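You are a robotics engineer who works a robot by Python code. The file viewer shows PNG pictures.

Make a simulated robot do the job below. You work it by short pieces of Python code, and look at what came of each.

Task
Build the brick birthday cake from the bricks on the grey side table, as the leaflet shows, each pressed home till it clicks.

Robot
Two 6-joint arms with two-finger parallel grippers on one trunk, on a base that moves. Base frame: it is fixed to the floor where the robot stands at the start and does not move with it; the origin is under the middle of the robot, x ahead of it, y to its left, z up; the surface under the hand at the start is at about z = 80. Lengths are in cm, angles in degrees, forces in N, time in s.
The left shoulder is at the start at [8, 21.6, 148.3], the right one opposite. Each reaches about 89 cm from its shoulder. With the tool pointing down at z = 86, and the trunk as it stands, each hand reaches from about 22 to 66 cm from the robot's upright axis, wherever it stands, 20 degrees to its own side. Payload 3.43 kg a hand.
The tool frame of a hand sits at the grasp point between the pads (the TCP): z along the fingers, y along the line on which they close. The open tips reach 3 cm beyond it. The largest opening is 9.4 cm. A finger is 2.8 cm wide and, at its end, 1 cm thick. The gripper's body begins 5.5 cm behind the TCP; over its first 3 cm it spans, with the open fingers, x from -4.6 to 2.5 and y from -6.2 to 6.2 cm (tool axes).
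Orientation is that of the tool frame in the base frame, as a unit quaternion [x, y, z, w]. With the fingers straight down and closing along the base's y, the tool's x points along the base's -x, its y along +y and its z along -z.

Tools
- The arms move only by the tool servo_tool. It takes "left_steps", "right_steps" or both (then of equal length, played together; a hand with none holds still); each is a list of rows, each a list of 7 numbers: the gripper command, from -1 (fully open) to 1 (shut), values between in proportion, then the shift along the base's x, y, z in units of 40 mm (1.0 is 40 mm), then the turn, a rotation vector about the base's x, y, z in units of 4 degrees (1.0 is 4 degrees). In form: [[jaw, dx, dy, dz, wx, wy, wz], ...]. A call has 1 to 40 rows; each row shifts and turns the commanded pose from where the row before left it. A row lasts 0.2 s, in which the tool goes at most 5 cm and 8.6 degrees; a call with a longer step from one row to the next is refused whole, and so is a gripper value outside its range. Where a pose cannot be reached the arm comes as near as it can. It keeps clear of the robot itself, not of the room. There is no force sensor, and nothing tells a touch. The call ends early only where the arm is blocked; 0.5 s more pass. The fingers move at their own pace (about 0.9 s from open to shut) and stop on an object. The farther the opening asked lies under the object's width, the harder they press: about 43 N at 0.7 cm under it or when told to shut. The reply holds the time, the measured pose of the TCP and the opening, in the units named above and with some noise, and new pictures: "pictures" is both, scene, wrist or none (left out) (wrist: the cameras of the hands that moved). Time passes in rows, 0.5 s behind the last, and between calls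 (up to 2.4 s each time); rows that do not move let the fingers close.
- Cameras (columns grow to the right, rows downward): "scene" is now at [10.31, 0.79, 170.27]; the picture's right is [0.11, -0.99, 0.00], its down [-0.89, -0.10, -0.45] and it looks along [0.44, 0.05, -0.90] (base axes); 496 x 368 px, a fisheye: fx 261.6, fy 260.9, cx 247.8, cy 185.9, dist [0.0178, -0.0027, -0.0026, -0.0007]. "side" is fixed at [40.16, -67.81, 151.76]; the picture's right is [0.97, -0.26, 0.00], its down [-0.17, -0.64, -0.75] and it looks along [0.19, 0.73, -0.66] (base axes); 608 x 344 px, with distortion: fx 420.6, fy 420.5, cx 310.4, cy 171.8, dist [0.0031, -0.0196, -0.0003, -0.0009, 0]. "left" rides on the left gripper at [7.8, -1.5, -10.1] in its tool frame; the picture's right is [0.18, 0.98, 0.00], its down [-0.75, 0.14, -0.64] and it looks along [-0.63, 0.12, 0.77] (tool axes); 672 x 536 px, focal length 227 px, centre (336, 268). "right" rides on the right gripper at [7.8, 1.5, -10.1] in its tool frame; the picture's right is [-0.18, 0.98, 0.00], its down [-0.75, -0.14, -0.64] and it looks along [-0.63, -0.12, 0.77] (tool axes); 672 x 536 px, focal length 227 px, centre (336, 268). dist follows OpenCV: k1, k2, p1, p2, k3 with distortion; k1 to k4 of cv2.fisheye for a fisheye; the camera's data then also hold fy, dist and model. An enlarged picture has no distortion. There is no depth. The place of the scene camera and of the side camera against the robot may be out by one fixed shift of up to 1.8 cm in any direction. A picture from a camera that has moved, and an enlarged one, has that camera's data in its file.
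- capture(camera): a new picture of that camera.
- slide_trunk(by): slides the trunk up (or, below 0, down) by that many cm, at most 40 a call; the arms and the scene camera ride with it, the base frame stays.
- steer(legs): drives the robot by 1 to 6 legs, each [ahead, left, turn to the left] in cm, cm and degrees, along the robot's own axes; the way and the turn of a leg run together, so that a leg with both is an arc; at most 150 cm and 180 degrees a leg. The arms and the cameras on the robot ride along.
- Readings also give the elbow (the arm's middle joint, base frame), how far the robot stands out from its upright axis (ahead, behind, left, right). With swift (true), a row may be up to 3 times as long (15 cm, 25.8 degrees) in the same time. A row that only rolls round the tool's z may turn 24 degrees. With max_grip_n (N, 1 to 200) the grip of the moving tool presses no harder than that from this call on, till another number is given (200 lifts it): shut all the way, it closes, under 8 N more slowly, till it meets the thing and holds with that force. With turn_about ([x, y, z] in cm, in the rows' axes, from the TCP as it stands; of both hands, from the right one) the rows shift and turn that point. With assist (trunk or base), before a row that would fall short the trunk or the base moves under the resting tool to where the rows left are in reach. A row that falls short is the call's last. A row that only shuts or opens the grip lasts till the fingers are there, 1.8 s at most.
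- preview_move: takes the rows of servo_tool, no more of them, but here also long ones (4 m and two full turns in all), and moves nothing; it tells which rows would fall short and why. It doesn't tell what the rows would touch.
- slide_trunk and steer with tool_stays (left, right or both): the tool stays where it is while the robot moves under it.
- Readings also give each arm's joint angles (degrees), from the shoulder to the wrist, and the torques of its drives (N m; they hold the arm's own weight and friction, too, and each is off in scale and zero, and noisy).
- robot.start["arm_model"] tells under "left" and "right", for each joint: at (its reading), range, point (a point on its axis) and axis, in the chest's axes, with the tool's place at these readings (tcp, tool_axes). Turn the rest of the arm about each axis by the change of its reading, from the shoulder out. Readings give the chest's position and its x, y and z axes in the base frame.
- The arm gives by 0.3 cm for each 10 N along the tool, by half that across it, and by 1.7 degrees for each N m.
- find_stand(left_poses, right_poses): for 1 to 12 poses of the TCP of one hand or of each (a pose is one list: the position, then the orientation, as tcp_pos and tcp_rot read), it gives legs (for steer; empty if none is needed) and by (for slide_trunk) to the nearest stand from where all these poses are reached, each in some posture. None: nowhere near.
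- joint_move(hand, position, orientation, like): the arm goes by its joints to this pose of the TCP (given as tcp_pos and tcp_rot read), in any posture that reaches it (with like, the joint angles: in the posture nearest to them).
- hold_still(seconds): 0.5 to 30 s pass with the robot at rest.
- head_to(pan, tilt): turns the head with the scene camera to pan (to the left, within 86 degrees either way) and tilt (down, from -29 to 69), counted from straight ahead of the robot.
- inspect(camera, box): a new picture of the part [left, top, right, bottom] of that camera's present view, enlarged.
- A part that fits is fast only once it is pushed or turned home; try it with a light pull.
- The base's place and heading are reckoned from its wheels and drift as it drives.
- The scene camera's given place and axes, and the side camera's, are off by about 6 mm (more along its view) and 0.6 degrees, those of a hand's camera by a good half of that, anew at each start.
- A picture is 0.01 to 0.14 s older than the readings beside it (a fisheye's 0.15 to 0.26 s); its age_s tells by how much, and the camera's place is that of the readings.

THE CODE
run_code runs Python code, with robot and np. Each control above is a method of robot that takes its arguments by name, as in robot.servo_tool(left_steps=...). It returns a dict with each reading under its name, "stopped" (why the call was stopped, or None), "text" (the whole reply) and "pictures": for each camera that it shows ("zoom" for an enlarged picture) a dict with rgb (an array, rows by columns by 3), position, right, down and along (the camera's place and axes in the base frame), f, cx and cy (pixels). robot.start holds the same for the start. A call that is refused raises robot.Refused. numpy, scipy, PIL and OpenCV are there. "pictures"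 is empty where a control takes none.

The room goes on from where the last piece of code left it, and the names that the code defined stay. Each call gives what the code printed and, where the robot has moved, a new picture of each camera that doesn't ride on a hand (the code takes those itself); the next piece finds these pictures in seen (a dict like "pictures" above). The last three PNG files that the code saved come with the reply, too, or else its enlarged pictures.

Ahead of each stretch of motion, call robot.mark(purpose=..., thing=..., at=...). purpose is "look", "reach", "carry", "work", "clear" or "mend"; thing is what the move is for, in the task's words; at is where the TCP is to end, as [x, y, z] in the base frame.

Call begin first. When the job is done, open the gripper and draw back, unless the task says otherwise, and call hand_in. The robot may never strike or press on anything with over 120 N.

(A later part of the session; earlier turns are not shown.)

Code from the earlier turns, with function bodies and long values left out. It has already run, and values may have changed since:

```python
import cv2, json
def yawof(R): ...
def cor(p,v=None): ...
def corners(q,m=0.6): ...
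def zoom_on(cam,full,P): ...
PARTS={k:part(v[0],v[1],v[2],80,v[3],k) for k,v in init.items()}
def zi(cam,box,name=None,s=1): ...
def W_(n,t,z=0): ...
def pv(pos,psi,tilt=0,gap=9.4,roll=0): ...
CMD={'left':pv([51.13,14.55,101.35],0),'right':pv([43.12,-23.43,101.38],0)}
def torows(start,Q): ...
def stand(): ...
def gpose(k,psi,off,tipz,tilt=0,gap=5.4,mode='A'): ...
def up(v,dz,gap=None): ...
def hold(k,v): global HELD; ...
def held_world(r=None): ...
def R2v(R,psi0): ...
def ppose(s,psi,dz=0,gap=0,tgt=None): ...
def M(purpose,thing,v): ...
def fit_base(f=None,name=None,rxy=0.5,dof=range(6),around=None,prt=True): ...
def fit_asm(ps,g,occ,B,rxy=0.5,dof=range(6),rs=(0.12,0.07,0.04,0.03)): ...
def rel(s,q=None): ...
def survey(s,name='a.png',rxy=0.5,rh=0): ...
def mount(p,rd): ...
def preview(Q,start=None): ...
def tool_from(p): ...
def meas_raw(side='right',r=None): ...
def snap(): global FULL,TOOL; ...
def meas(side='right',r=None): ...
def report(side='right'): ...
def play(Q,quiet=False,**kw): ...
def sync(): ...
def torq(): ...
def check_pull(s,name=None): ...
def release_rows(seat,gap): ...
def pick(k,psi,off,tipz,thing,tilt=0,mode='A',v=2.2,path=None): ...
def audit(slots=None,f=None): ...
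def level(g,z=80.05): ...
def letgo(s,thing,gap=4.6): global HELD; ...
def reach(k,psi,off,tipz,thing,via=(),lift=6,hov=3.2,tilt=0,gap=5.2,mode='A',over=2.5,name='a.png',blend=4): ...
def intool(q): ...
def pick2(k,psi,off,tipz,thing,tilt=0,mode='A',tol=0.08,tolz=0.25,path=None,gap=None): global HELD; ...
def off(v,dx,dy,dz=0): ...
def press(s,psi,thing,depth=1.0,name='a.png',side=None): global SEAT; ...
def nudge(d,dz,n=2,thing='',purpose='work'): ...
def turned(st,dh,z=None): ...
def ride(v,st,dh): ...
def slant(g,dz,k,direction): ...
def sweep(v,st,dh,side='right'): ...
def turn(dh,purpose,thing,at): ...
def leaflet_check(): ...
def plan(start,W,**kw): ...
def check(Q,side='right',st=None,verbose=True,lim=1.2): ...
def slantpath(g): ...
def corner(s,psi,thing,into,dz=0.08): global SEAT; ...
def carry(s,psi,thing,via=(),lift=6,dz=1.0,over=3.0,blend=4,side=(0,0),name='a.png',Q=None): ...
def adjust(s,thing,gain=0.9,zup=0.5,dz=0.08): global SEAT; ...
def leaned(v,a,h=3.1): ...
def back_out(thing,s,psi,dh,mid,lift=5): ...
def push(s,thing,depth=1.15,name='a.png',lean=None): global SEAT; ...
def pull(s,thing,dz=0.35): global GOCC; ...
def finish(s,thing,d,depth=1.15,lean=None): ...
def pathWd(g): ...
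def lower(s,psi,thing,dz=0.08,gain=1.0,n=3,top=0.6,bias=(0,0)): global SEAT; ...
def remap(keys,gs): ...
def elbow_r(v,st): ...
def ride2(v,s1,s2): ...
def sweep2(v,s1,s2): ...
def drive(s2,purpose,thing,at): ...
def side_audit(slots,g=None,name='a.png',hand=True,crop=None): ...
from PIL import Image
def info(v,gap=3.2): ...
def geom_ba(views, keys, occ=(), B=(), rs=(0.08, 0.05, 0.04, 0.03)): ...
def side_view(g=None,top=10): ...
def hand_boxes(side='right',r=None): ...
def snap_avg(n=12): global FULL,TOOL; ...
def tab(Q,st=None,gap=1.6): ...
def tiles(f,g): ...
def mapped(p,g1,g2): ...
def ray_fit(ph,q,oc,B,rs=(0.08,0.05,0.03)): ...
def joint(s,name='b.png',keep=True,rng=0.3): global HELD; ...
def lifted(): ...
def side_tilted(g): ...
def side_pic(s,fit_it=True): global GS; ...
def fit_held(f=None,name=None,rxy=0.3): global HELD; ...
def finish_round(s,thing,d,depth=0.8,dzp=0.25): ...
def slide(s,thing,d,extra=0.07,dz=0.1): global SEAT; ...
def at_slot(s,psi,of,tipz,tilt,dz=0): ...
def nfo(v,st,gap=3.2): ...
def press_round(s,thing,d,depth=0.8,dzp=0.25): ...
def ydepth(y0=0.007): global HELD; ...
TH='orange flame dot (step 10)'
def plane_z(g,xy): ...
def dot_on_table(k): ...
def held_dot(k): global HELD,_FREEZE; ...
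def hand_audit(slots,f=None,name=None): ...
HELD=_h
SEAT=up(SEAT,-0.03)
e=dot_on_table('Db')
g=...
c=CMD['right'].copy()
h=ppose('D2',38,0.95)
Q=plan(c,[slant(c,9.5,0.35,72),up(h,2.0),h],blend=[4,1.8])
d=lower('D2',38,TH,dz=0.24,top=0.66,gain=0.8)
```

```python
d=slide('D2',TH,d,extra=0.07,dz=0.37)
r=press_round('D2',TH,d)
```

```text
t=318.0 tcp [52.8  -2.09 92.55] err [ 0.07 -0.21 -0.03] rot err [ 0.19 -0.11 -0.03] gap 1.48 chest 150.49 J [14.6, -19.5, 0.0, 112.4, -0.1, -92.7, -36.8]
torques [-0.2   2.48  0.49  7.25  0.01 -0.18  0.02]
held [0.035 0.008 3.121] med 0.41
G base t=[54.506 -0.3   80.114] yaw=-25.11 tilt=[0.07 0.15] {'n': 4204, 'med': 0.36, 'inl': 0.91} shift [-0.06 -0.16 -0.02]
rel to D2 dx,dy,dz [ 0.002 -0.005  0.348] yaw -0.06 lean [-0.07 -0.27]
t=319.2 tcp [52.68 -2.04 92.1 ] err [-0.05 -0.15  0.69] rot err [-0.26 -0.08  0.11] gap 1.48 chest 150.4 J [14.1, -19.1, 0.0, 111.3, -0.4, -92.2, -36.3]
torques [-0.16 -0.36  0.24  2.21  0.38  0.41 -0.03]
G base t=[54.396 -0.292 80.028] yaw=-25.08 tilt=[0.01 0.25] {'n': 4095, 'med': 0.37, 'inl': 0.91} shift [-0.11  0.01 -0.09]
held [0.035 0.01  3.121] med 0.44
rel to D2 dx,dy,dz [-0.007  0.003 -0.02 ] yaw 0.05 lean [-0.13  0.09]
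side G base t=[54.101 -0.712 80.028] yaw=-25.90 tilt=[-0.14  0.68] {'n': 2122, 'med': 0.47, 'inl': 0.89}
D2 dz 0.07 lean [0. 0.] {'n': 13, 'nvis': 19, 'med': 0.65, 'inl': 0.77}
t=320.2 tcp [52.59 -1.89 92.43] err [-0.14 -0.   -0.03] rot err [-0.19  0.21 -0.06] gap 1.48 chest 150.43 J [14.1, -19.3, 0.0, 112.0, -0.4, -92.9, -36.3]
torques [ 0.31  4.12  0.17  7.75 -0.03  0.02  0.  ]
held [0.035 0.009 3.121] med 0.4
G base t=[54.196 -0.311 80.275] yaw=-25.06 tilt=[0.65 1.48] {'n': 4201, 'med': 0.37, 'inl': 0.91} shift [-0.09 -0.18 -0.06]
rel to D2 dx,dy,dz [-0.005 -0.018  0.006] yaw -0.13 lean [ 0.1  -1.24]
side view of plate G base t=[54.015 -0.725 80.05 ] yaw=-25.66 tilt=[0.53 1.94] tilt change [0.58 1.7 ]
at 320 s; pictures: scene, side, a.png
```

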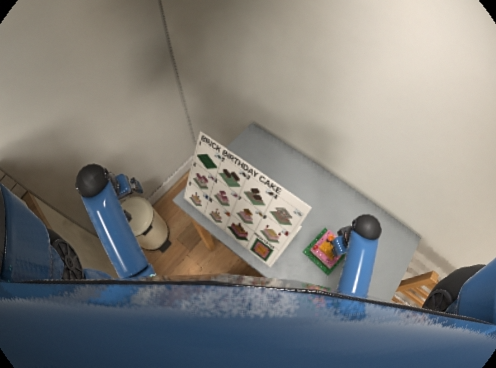

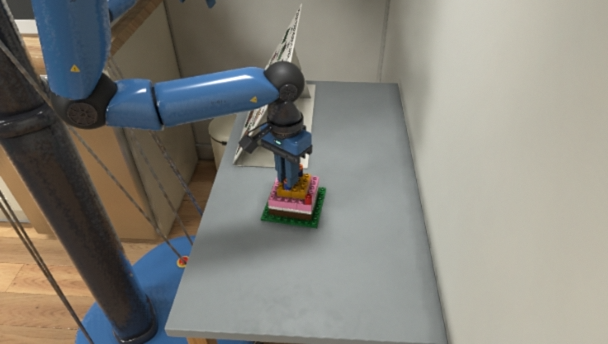

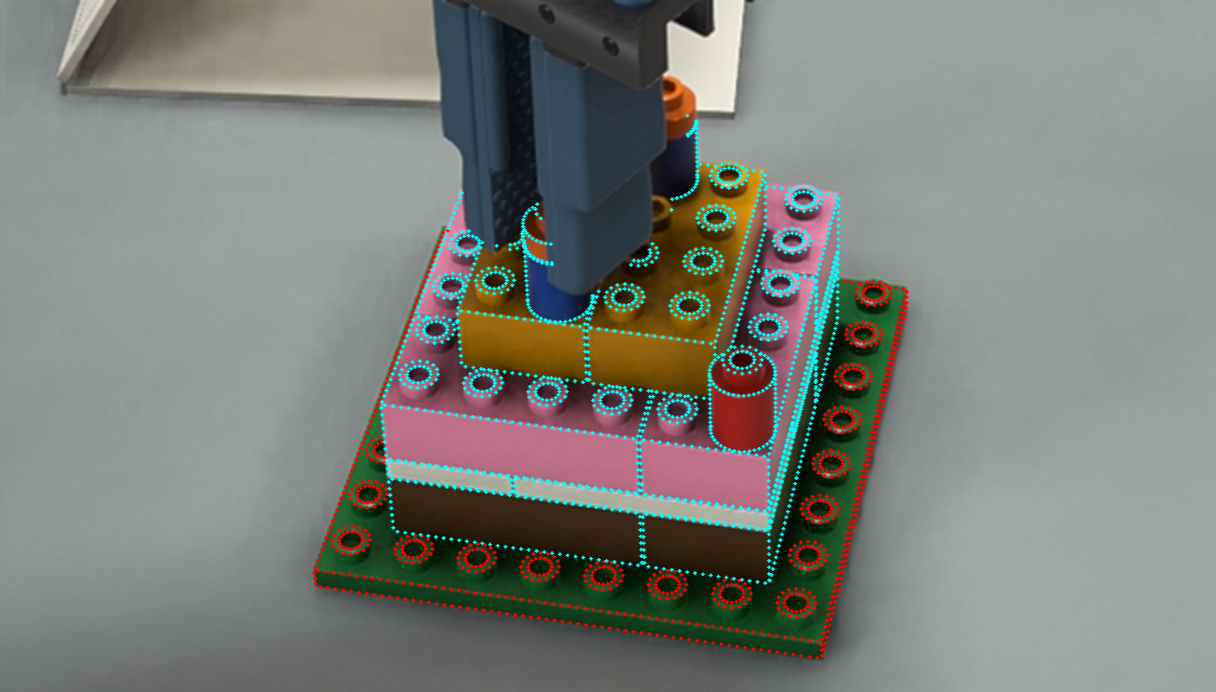

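```python
PARTS['G']=level(dict(PARTS['G'],t=np.r_[PARTS['G']['t'][:2],80.1]))
c=up(SEAT,-0.06,3.0); end=pv(W_(62,3,104),20,0,9.4)
Q=plan(c,[up(c,4),end],blend=[2.0]); _h=HELD; HELD=None; tab(Q); HELD=_h; check(Q); assert 'every row is in reach' in robot.preview_move(right_steps=torows(CMD['right'],np.vstack([c,Q])))['text']
SEAT=up(SEAT,-0.04); letgo('D2',TH,gap=3.0)
M('clear','brick birthday cake',end); play(Q)
gs_=side_audit(['R1','R2','L1','L2','D1','D2'],name=None,hand=False)
zi('side',[240,150,350,232],'a.png',2)
zi('scene',[296,218,360,282],'b.png',2)
leaflet_check()
```

```text
[[ 50.7  14.6  -0.8  -2.2  10.3  38.   10.7   8.8  24.9  19.6]
 [ 51.2  14.1  -0.3  -2.6  13.2  37.2  11.4   9.1  23.5  19.4]
 [ 53.3  11.9   2.1  -4.5  14.9  33.8  14.2  11.1  21.5  19.3]
 [ 55.6   9.6   4.6  -6.5  16.5  30.3  17.2  13.5  19.4  20. ]
 [ 57.8   7.3   7.1  -8.5  18.   26.7  20.4  16.3  17.3  21.5]
 [ 60.    5.1   9.6 -10.5  19.6  23.2  21.9  19.3  15.2  23.6]
 [ 61.4   3.6  11.2 -11.8  20.6  20.9  22.2  21.4  13.9  25.2]
 [ 62.    3.   11.8 -12.3  21.   20.   22.3  22.2  13.4  25.9]]
15 rows {'arm': 10.7, 'hand': 8.8, 'wall': 13.4, 'j4': 113.9, 'j1max': 40.0, 'j4max': 120.0, 'j6max': 115.0, 'rollmax': 44.0}
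t=323.4 tcp [ 59.77 -16.56 103.86] err [-0.08 -0.11 -0.14] rot err [-0.12 -0.13  0.02] gap 9.38 chest 150.44 J [40.6, -0.8, 0.0, 116.0, -0.2, -115.0, -44.8]
side G base t=[54.035 -0.801 80.05 ] yaw=-25.62 tilt=[-0.09  0.38] {'n': 2344, 'med': 0.43, 'inl': 0.9}
R1 dz 0.035 lean [-0.  0.] {'n': 64, 'nvis': 64, 'med': 0.42, 'inl': 0.89}
R2 dz -0.032 lean [-0.  0.] {'n': 62, 'nvis': 65, 'med': 0.29, 'inl': 0.95}
L1 dz 0.132 lean [-0.  0.] {'n': 22, 'nvis': 22, 'med': 0.6, 'inl': 0.95}
L2 dz 0.057 lean [-0.  0.] {'n': 21, 'nvis': 22, 'med': 0.35, 'inl': 1.0}
D1 dz 0.019 lean [-0.  0.] {'n': 61, 'nvis': 64, 'med': 0.38, 'inl': 0.92}
D2 dz -0.014 lean [-0.  0.] {'n': 62, 'nvis': 65, 'med': 0.31, 'inl': 0.87}
leaflet shift px [(1, -5, 0.78), (0, -1, 0.31), (8, 8, 0.31)]
at 323 s; pictures: scene, side, a.png, b.png
```

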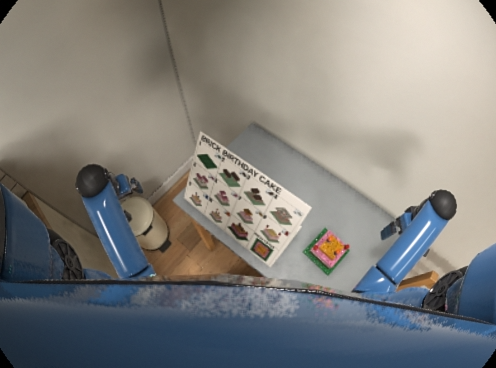

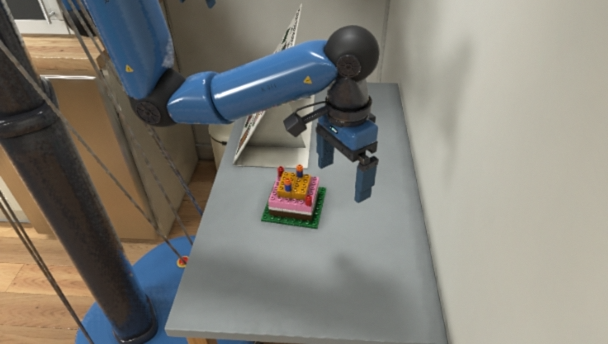

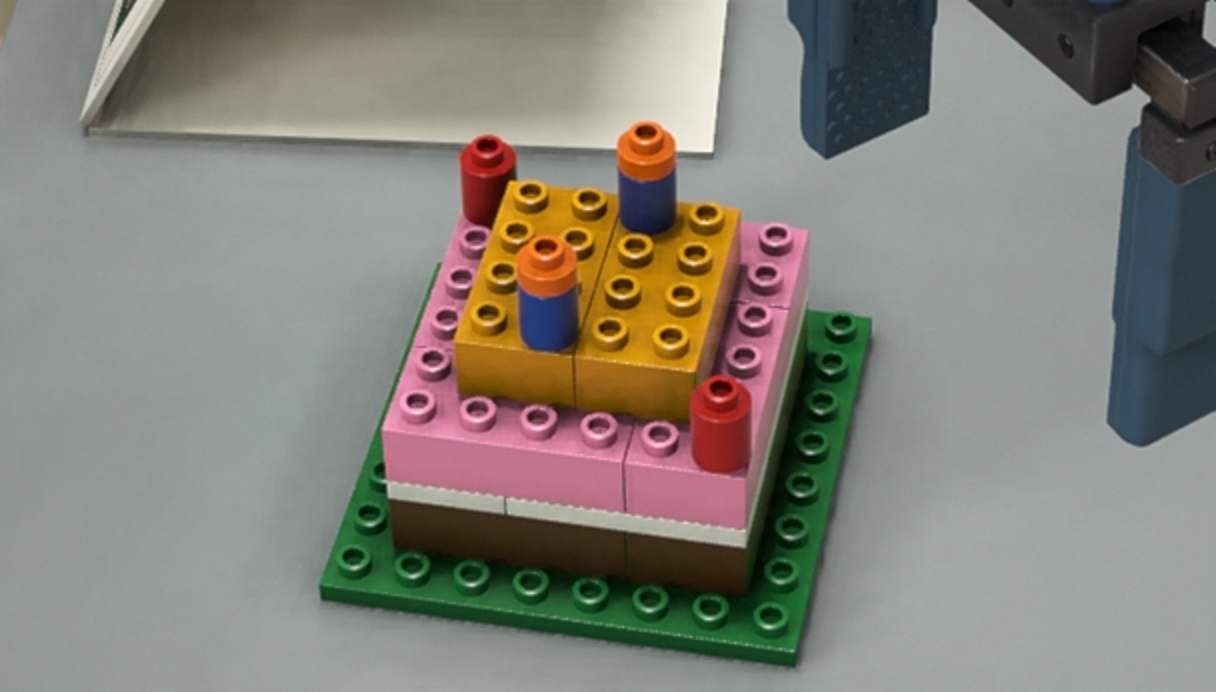

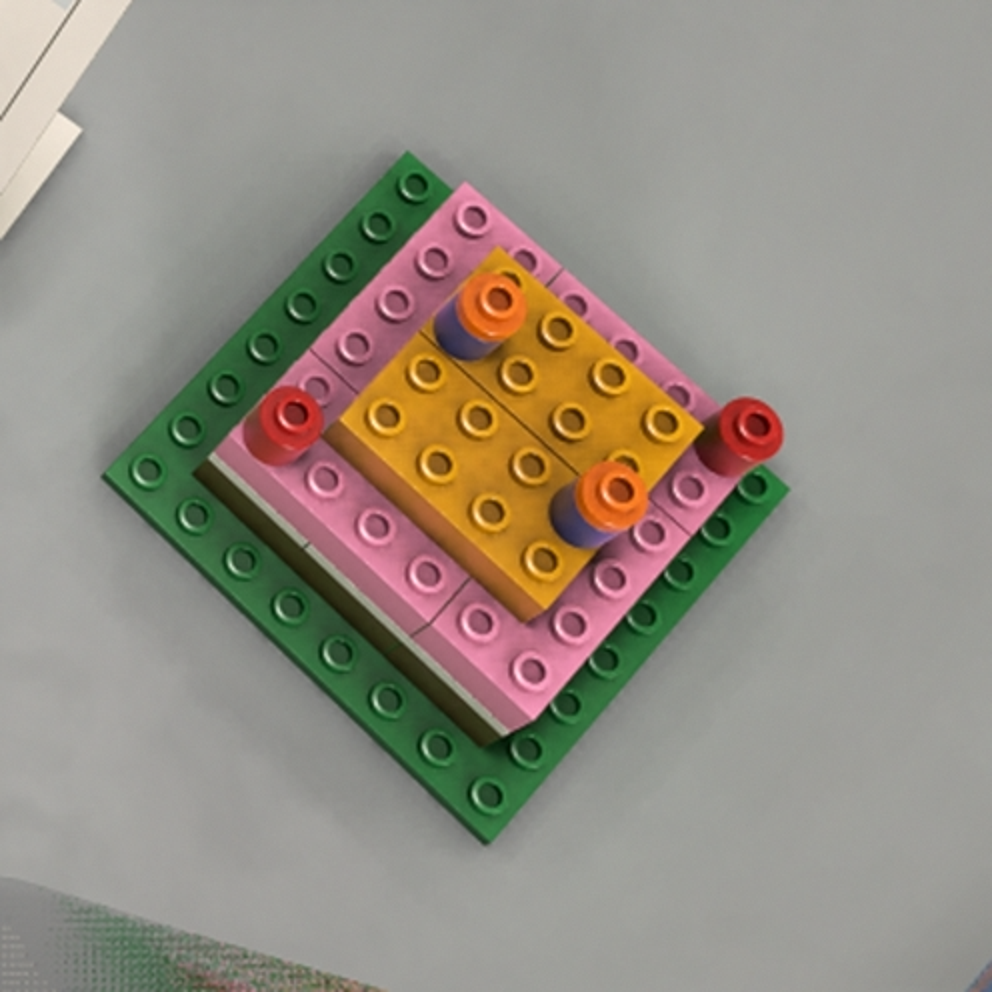

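```python
a0=np.asarray(robot.start['pictures']['side']['rgb']).astype(np.uint8); a1=np.asarray(robot.capture(camera='side')['pictures']['side']['rgb']).astype(np.uint8)
g0_=cv2.cvtColor(a0,cv2.COLOR_RGB2GRAY); g1_=cv2.cvtColor(a1,cv2.COLOR_RGB2GRAY)
for nm,(x0,y0,x1,y1) in dict(leaflet_foot=(226,140,252,172),leaflet_top=(284,4,310,36),bin=(206,124,232,150)).items():
    r_=cv2.matchTemplate(g1_[max(0,y0-4):y1+4,x0-4:x1+4],g0_[y0:y1,x0:x1],cv2.TM_CCOEFF_NORMED); j,i=np.unravel_index(r_.argmax(),r_.shape); print(nm,'shift px',i-4,j-4,round(float(r_.max()),2))
Image.fromarray(np.vstack([a0,a1])).save('a.png')
f=snap(); g_,_=fit_base(f,rxy=0.6)
hand_audit(['R1','R2','D1','D2'])
p=cor(zoom_on('right',f,np.vstack([corners(g_,-1.4)+[0,0,1],corners(g_,-2.4)+[0,0,9]]))); Image.fromarray(np.asarray(p['rgb']).astype(np.uint8)).resize((1344,1072),Image.BICUBIC).save('b.png')
zi('scene',[196,176,286,266],'c.png',2)
print('plate now',np.round(gs_['t'][:2],2),round(yawof(gs_['R']),1))
```

```text
leaflet_foot shift px -4 -4 0.04
leaflet_top shift px 0 0 0.99
bin shift px -4 -4 -0.14
G base t=[54.415 -0.248 80.078] yaw=-24.93 tilt=[-0.18  0.17] {'n': 6186, 'med': 0.36, 'inl': 0.91} shift [0.02 0.04 0.03]
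R1 dz -0.012 {'n': 67, 'nvis': 67, 'med': 0.63, 'inl': 0.85} | as a shift [ 0.016  0.002 -0.   ]
R2 dz -0.035 {'n': 66, 'nvis': 72, 'med': 0.39, 'inl': 0.95} | as a shift [ 0.002 -0.01  -0.   ]
D1 dz -0.019 {'n': 67, 'nvis': 67, 'med': 0.58, 'inl': 0.99} | as a shift [ 0.004 -0.008 -0.   ]
D2 dz -0.034 {'n': 72, 'nvis': 72, 'med': 0.8, 'inl': 0.79} | as a shift [ 0.023 -0.006 -0.   ]
plate now [54.03 -0.8 ] -25.6
at 323 s; pictures: a.png, b.png, c.png
```

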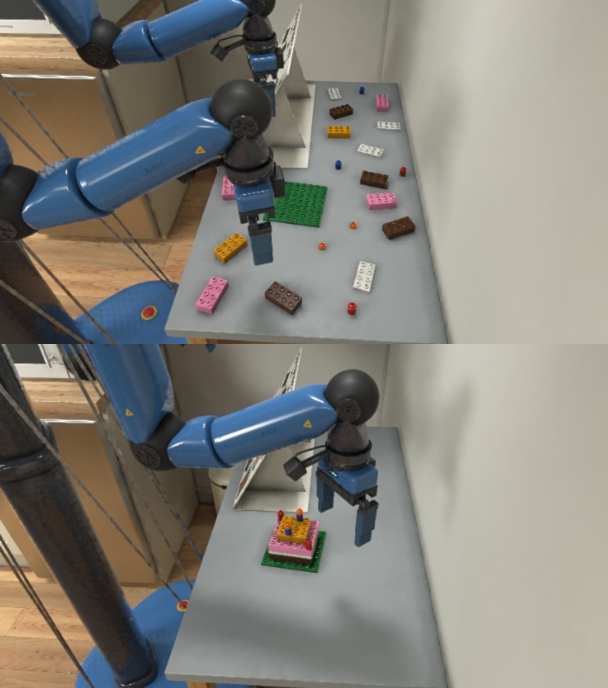

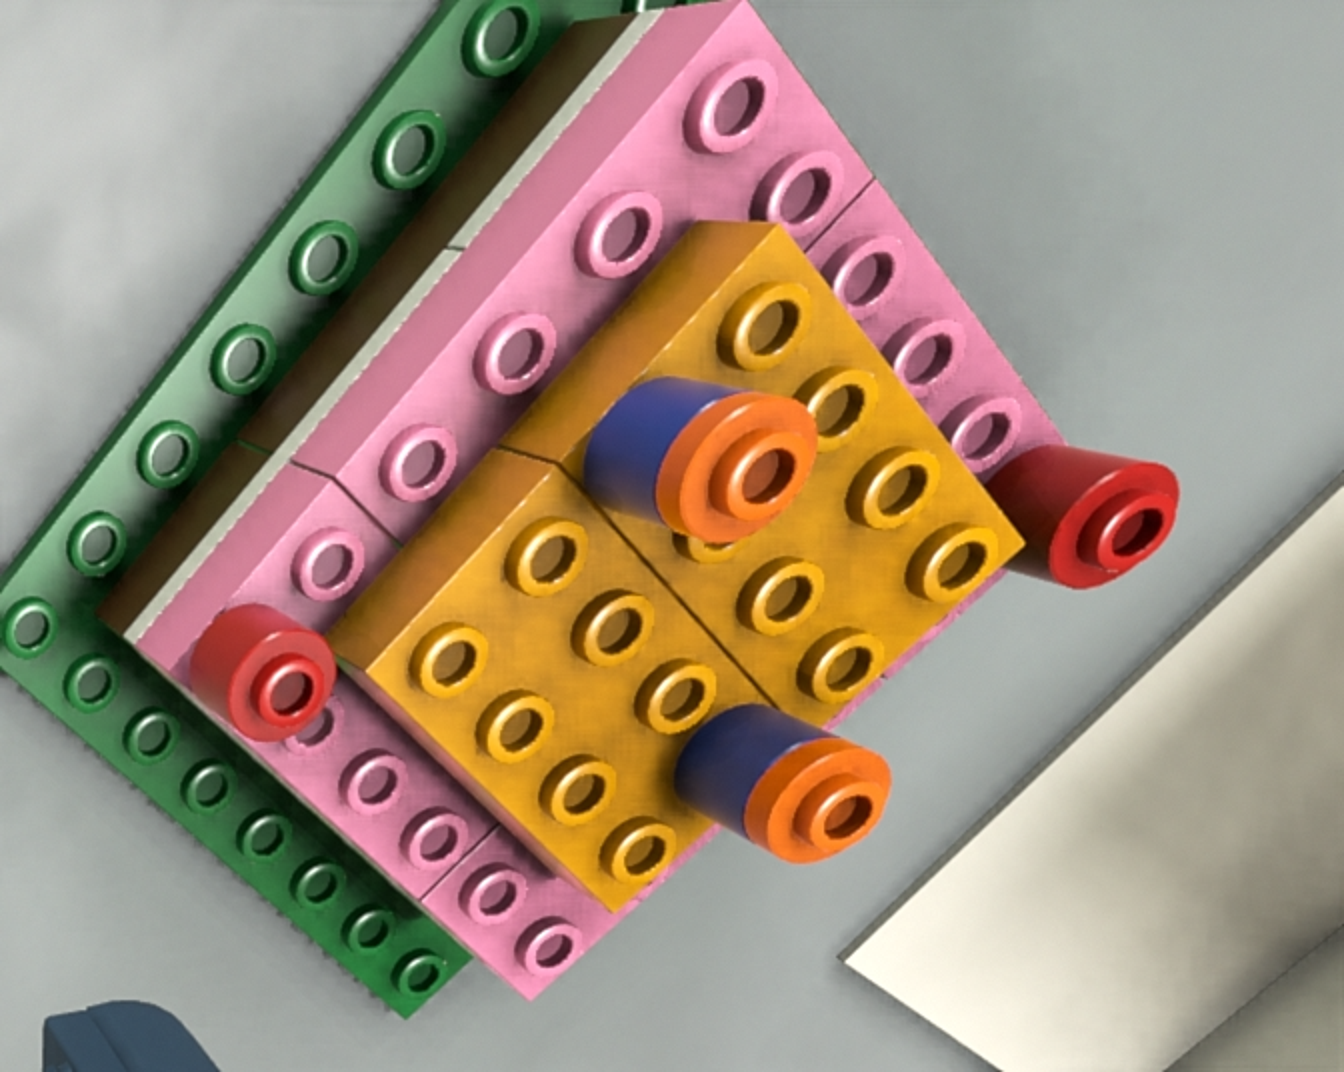

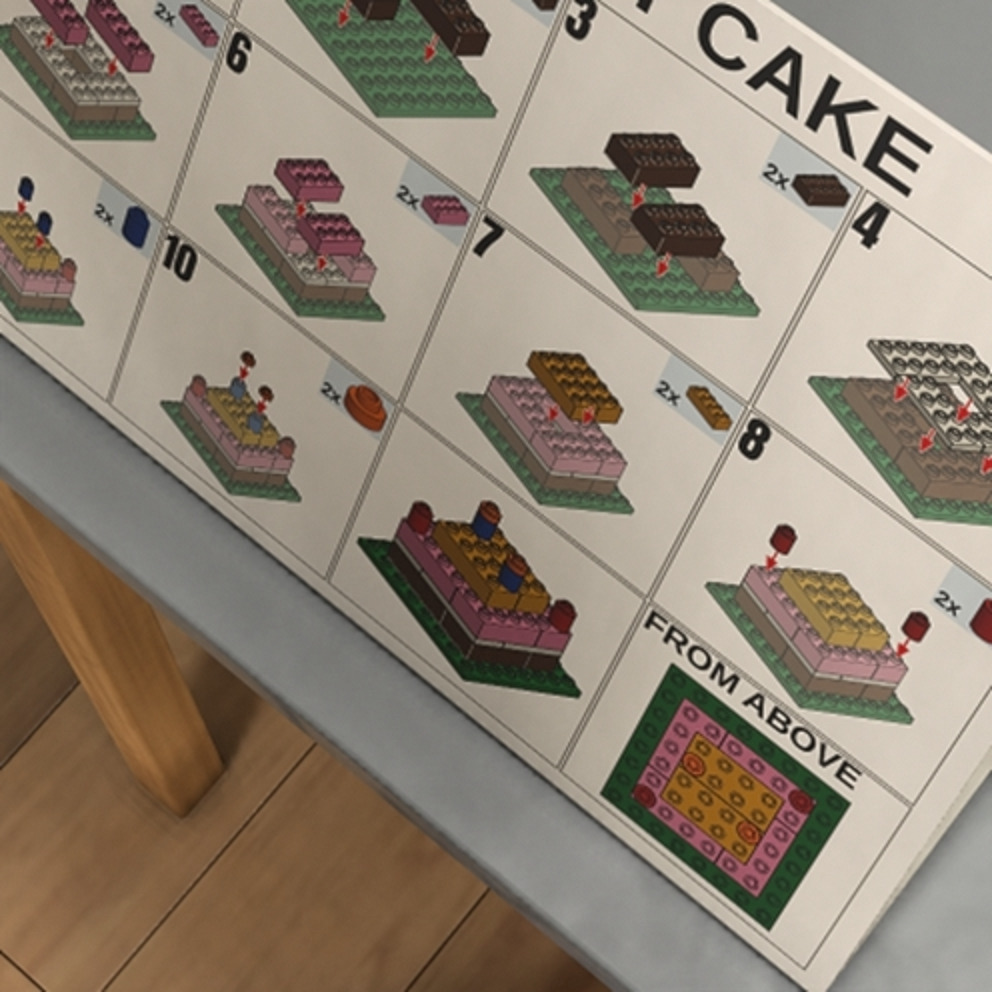

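Request:
hand_in()

```text
Handed in.
```

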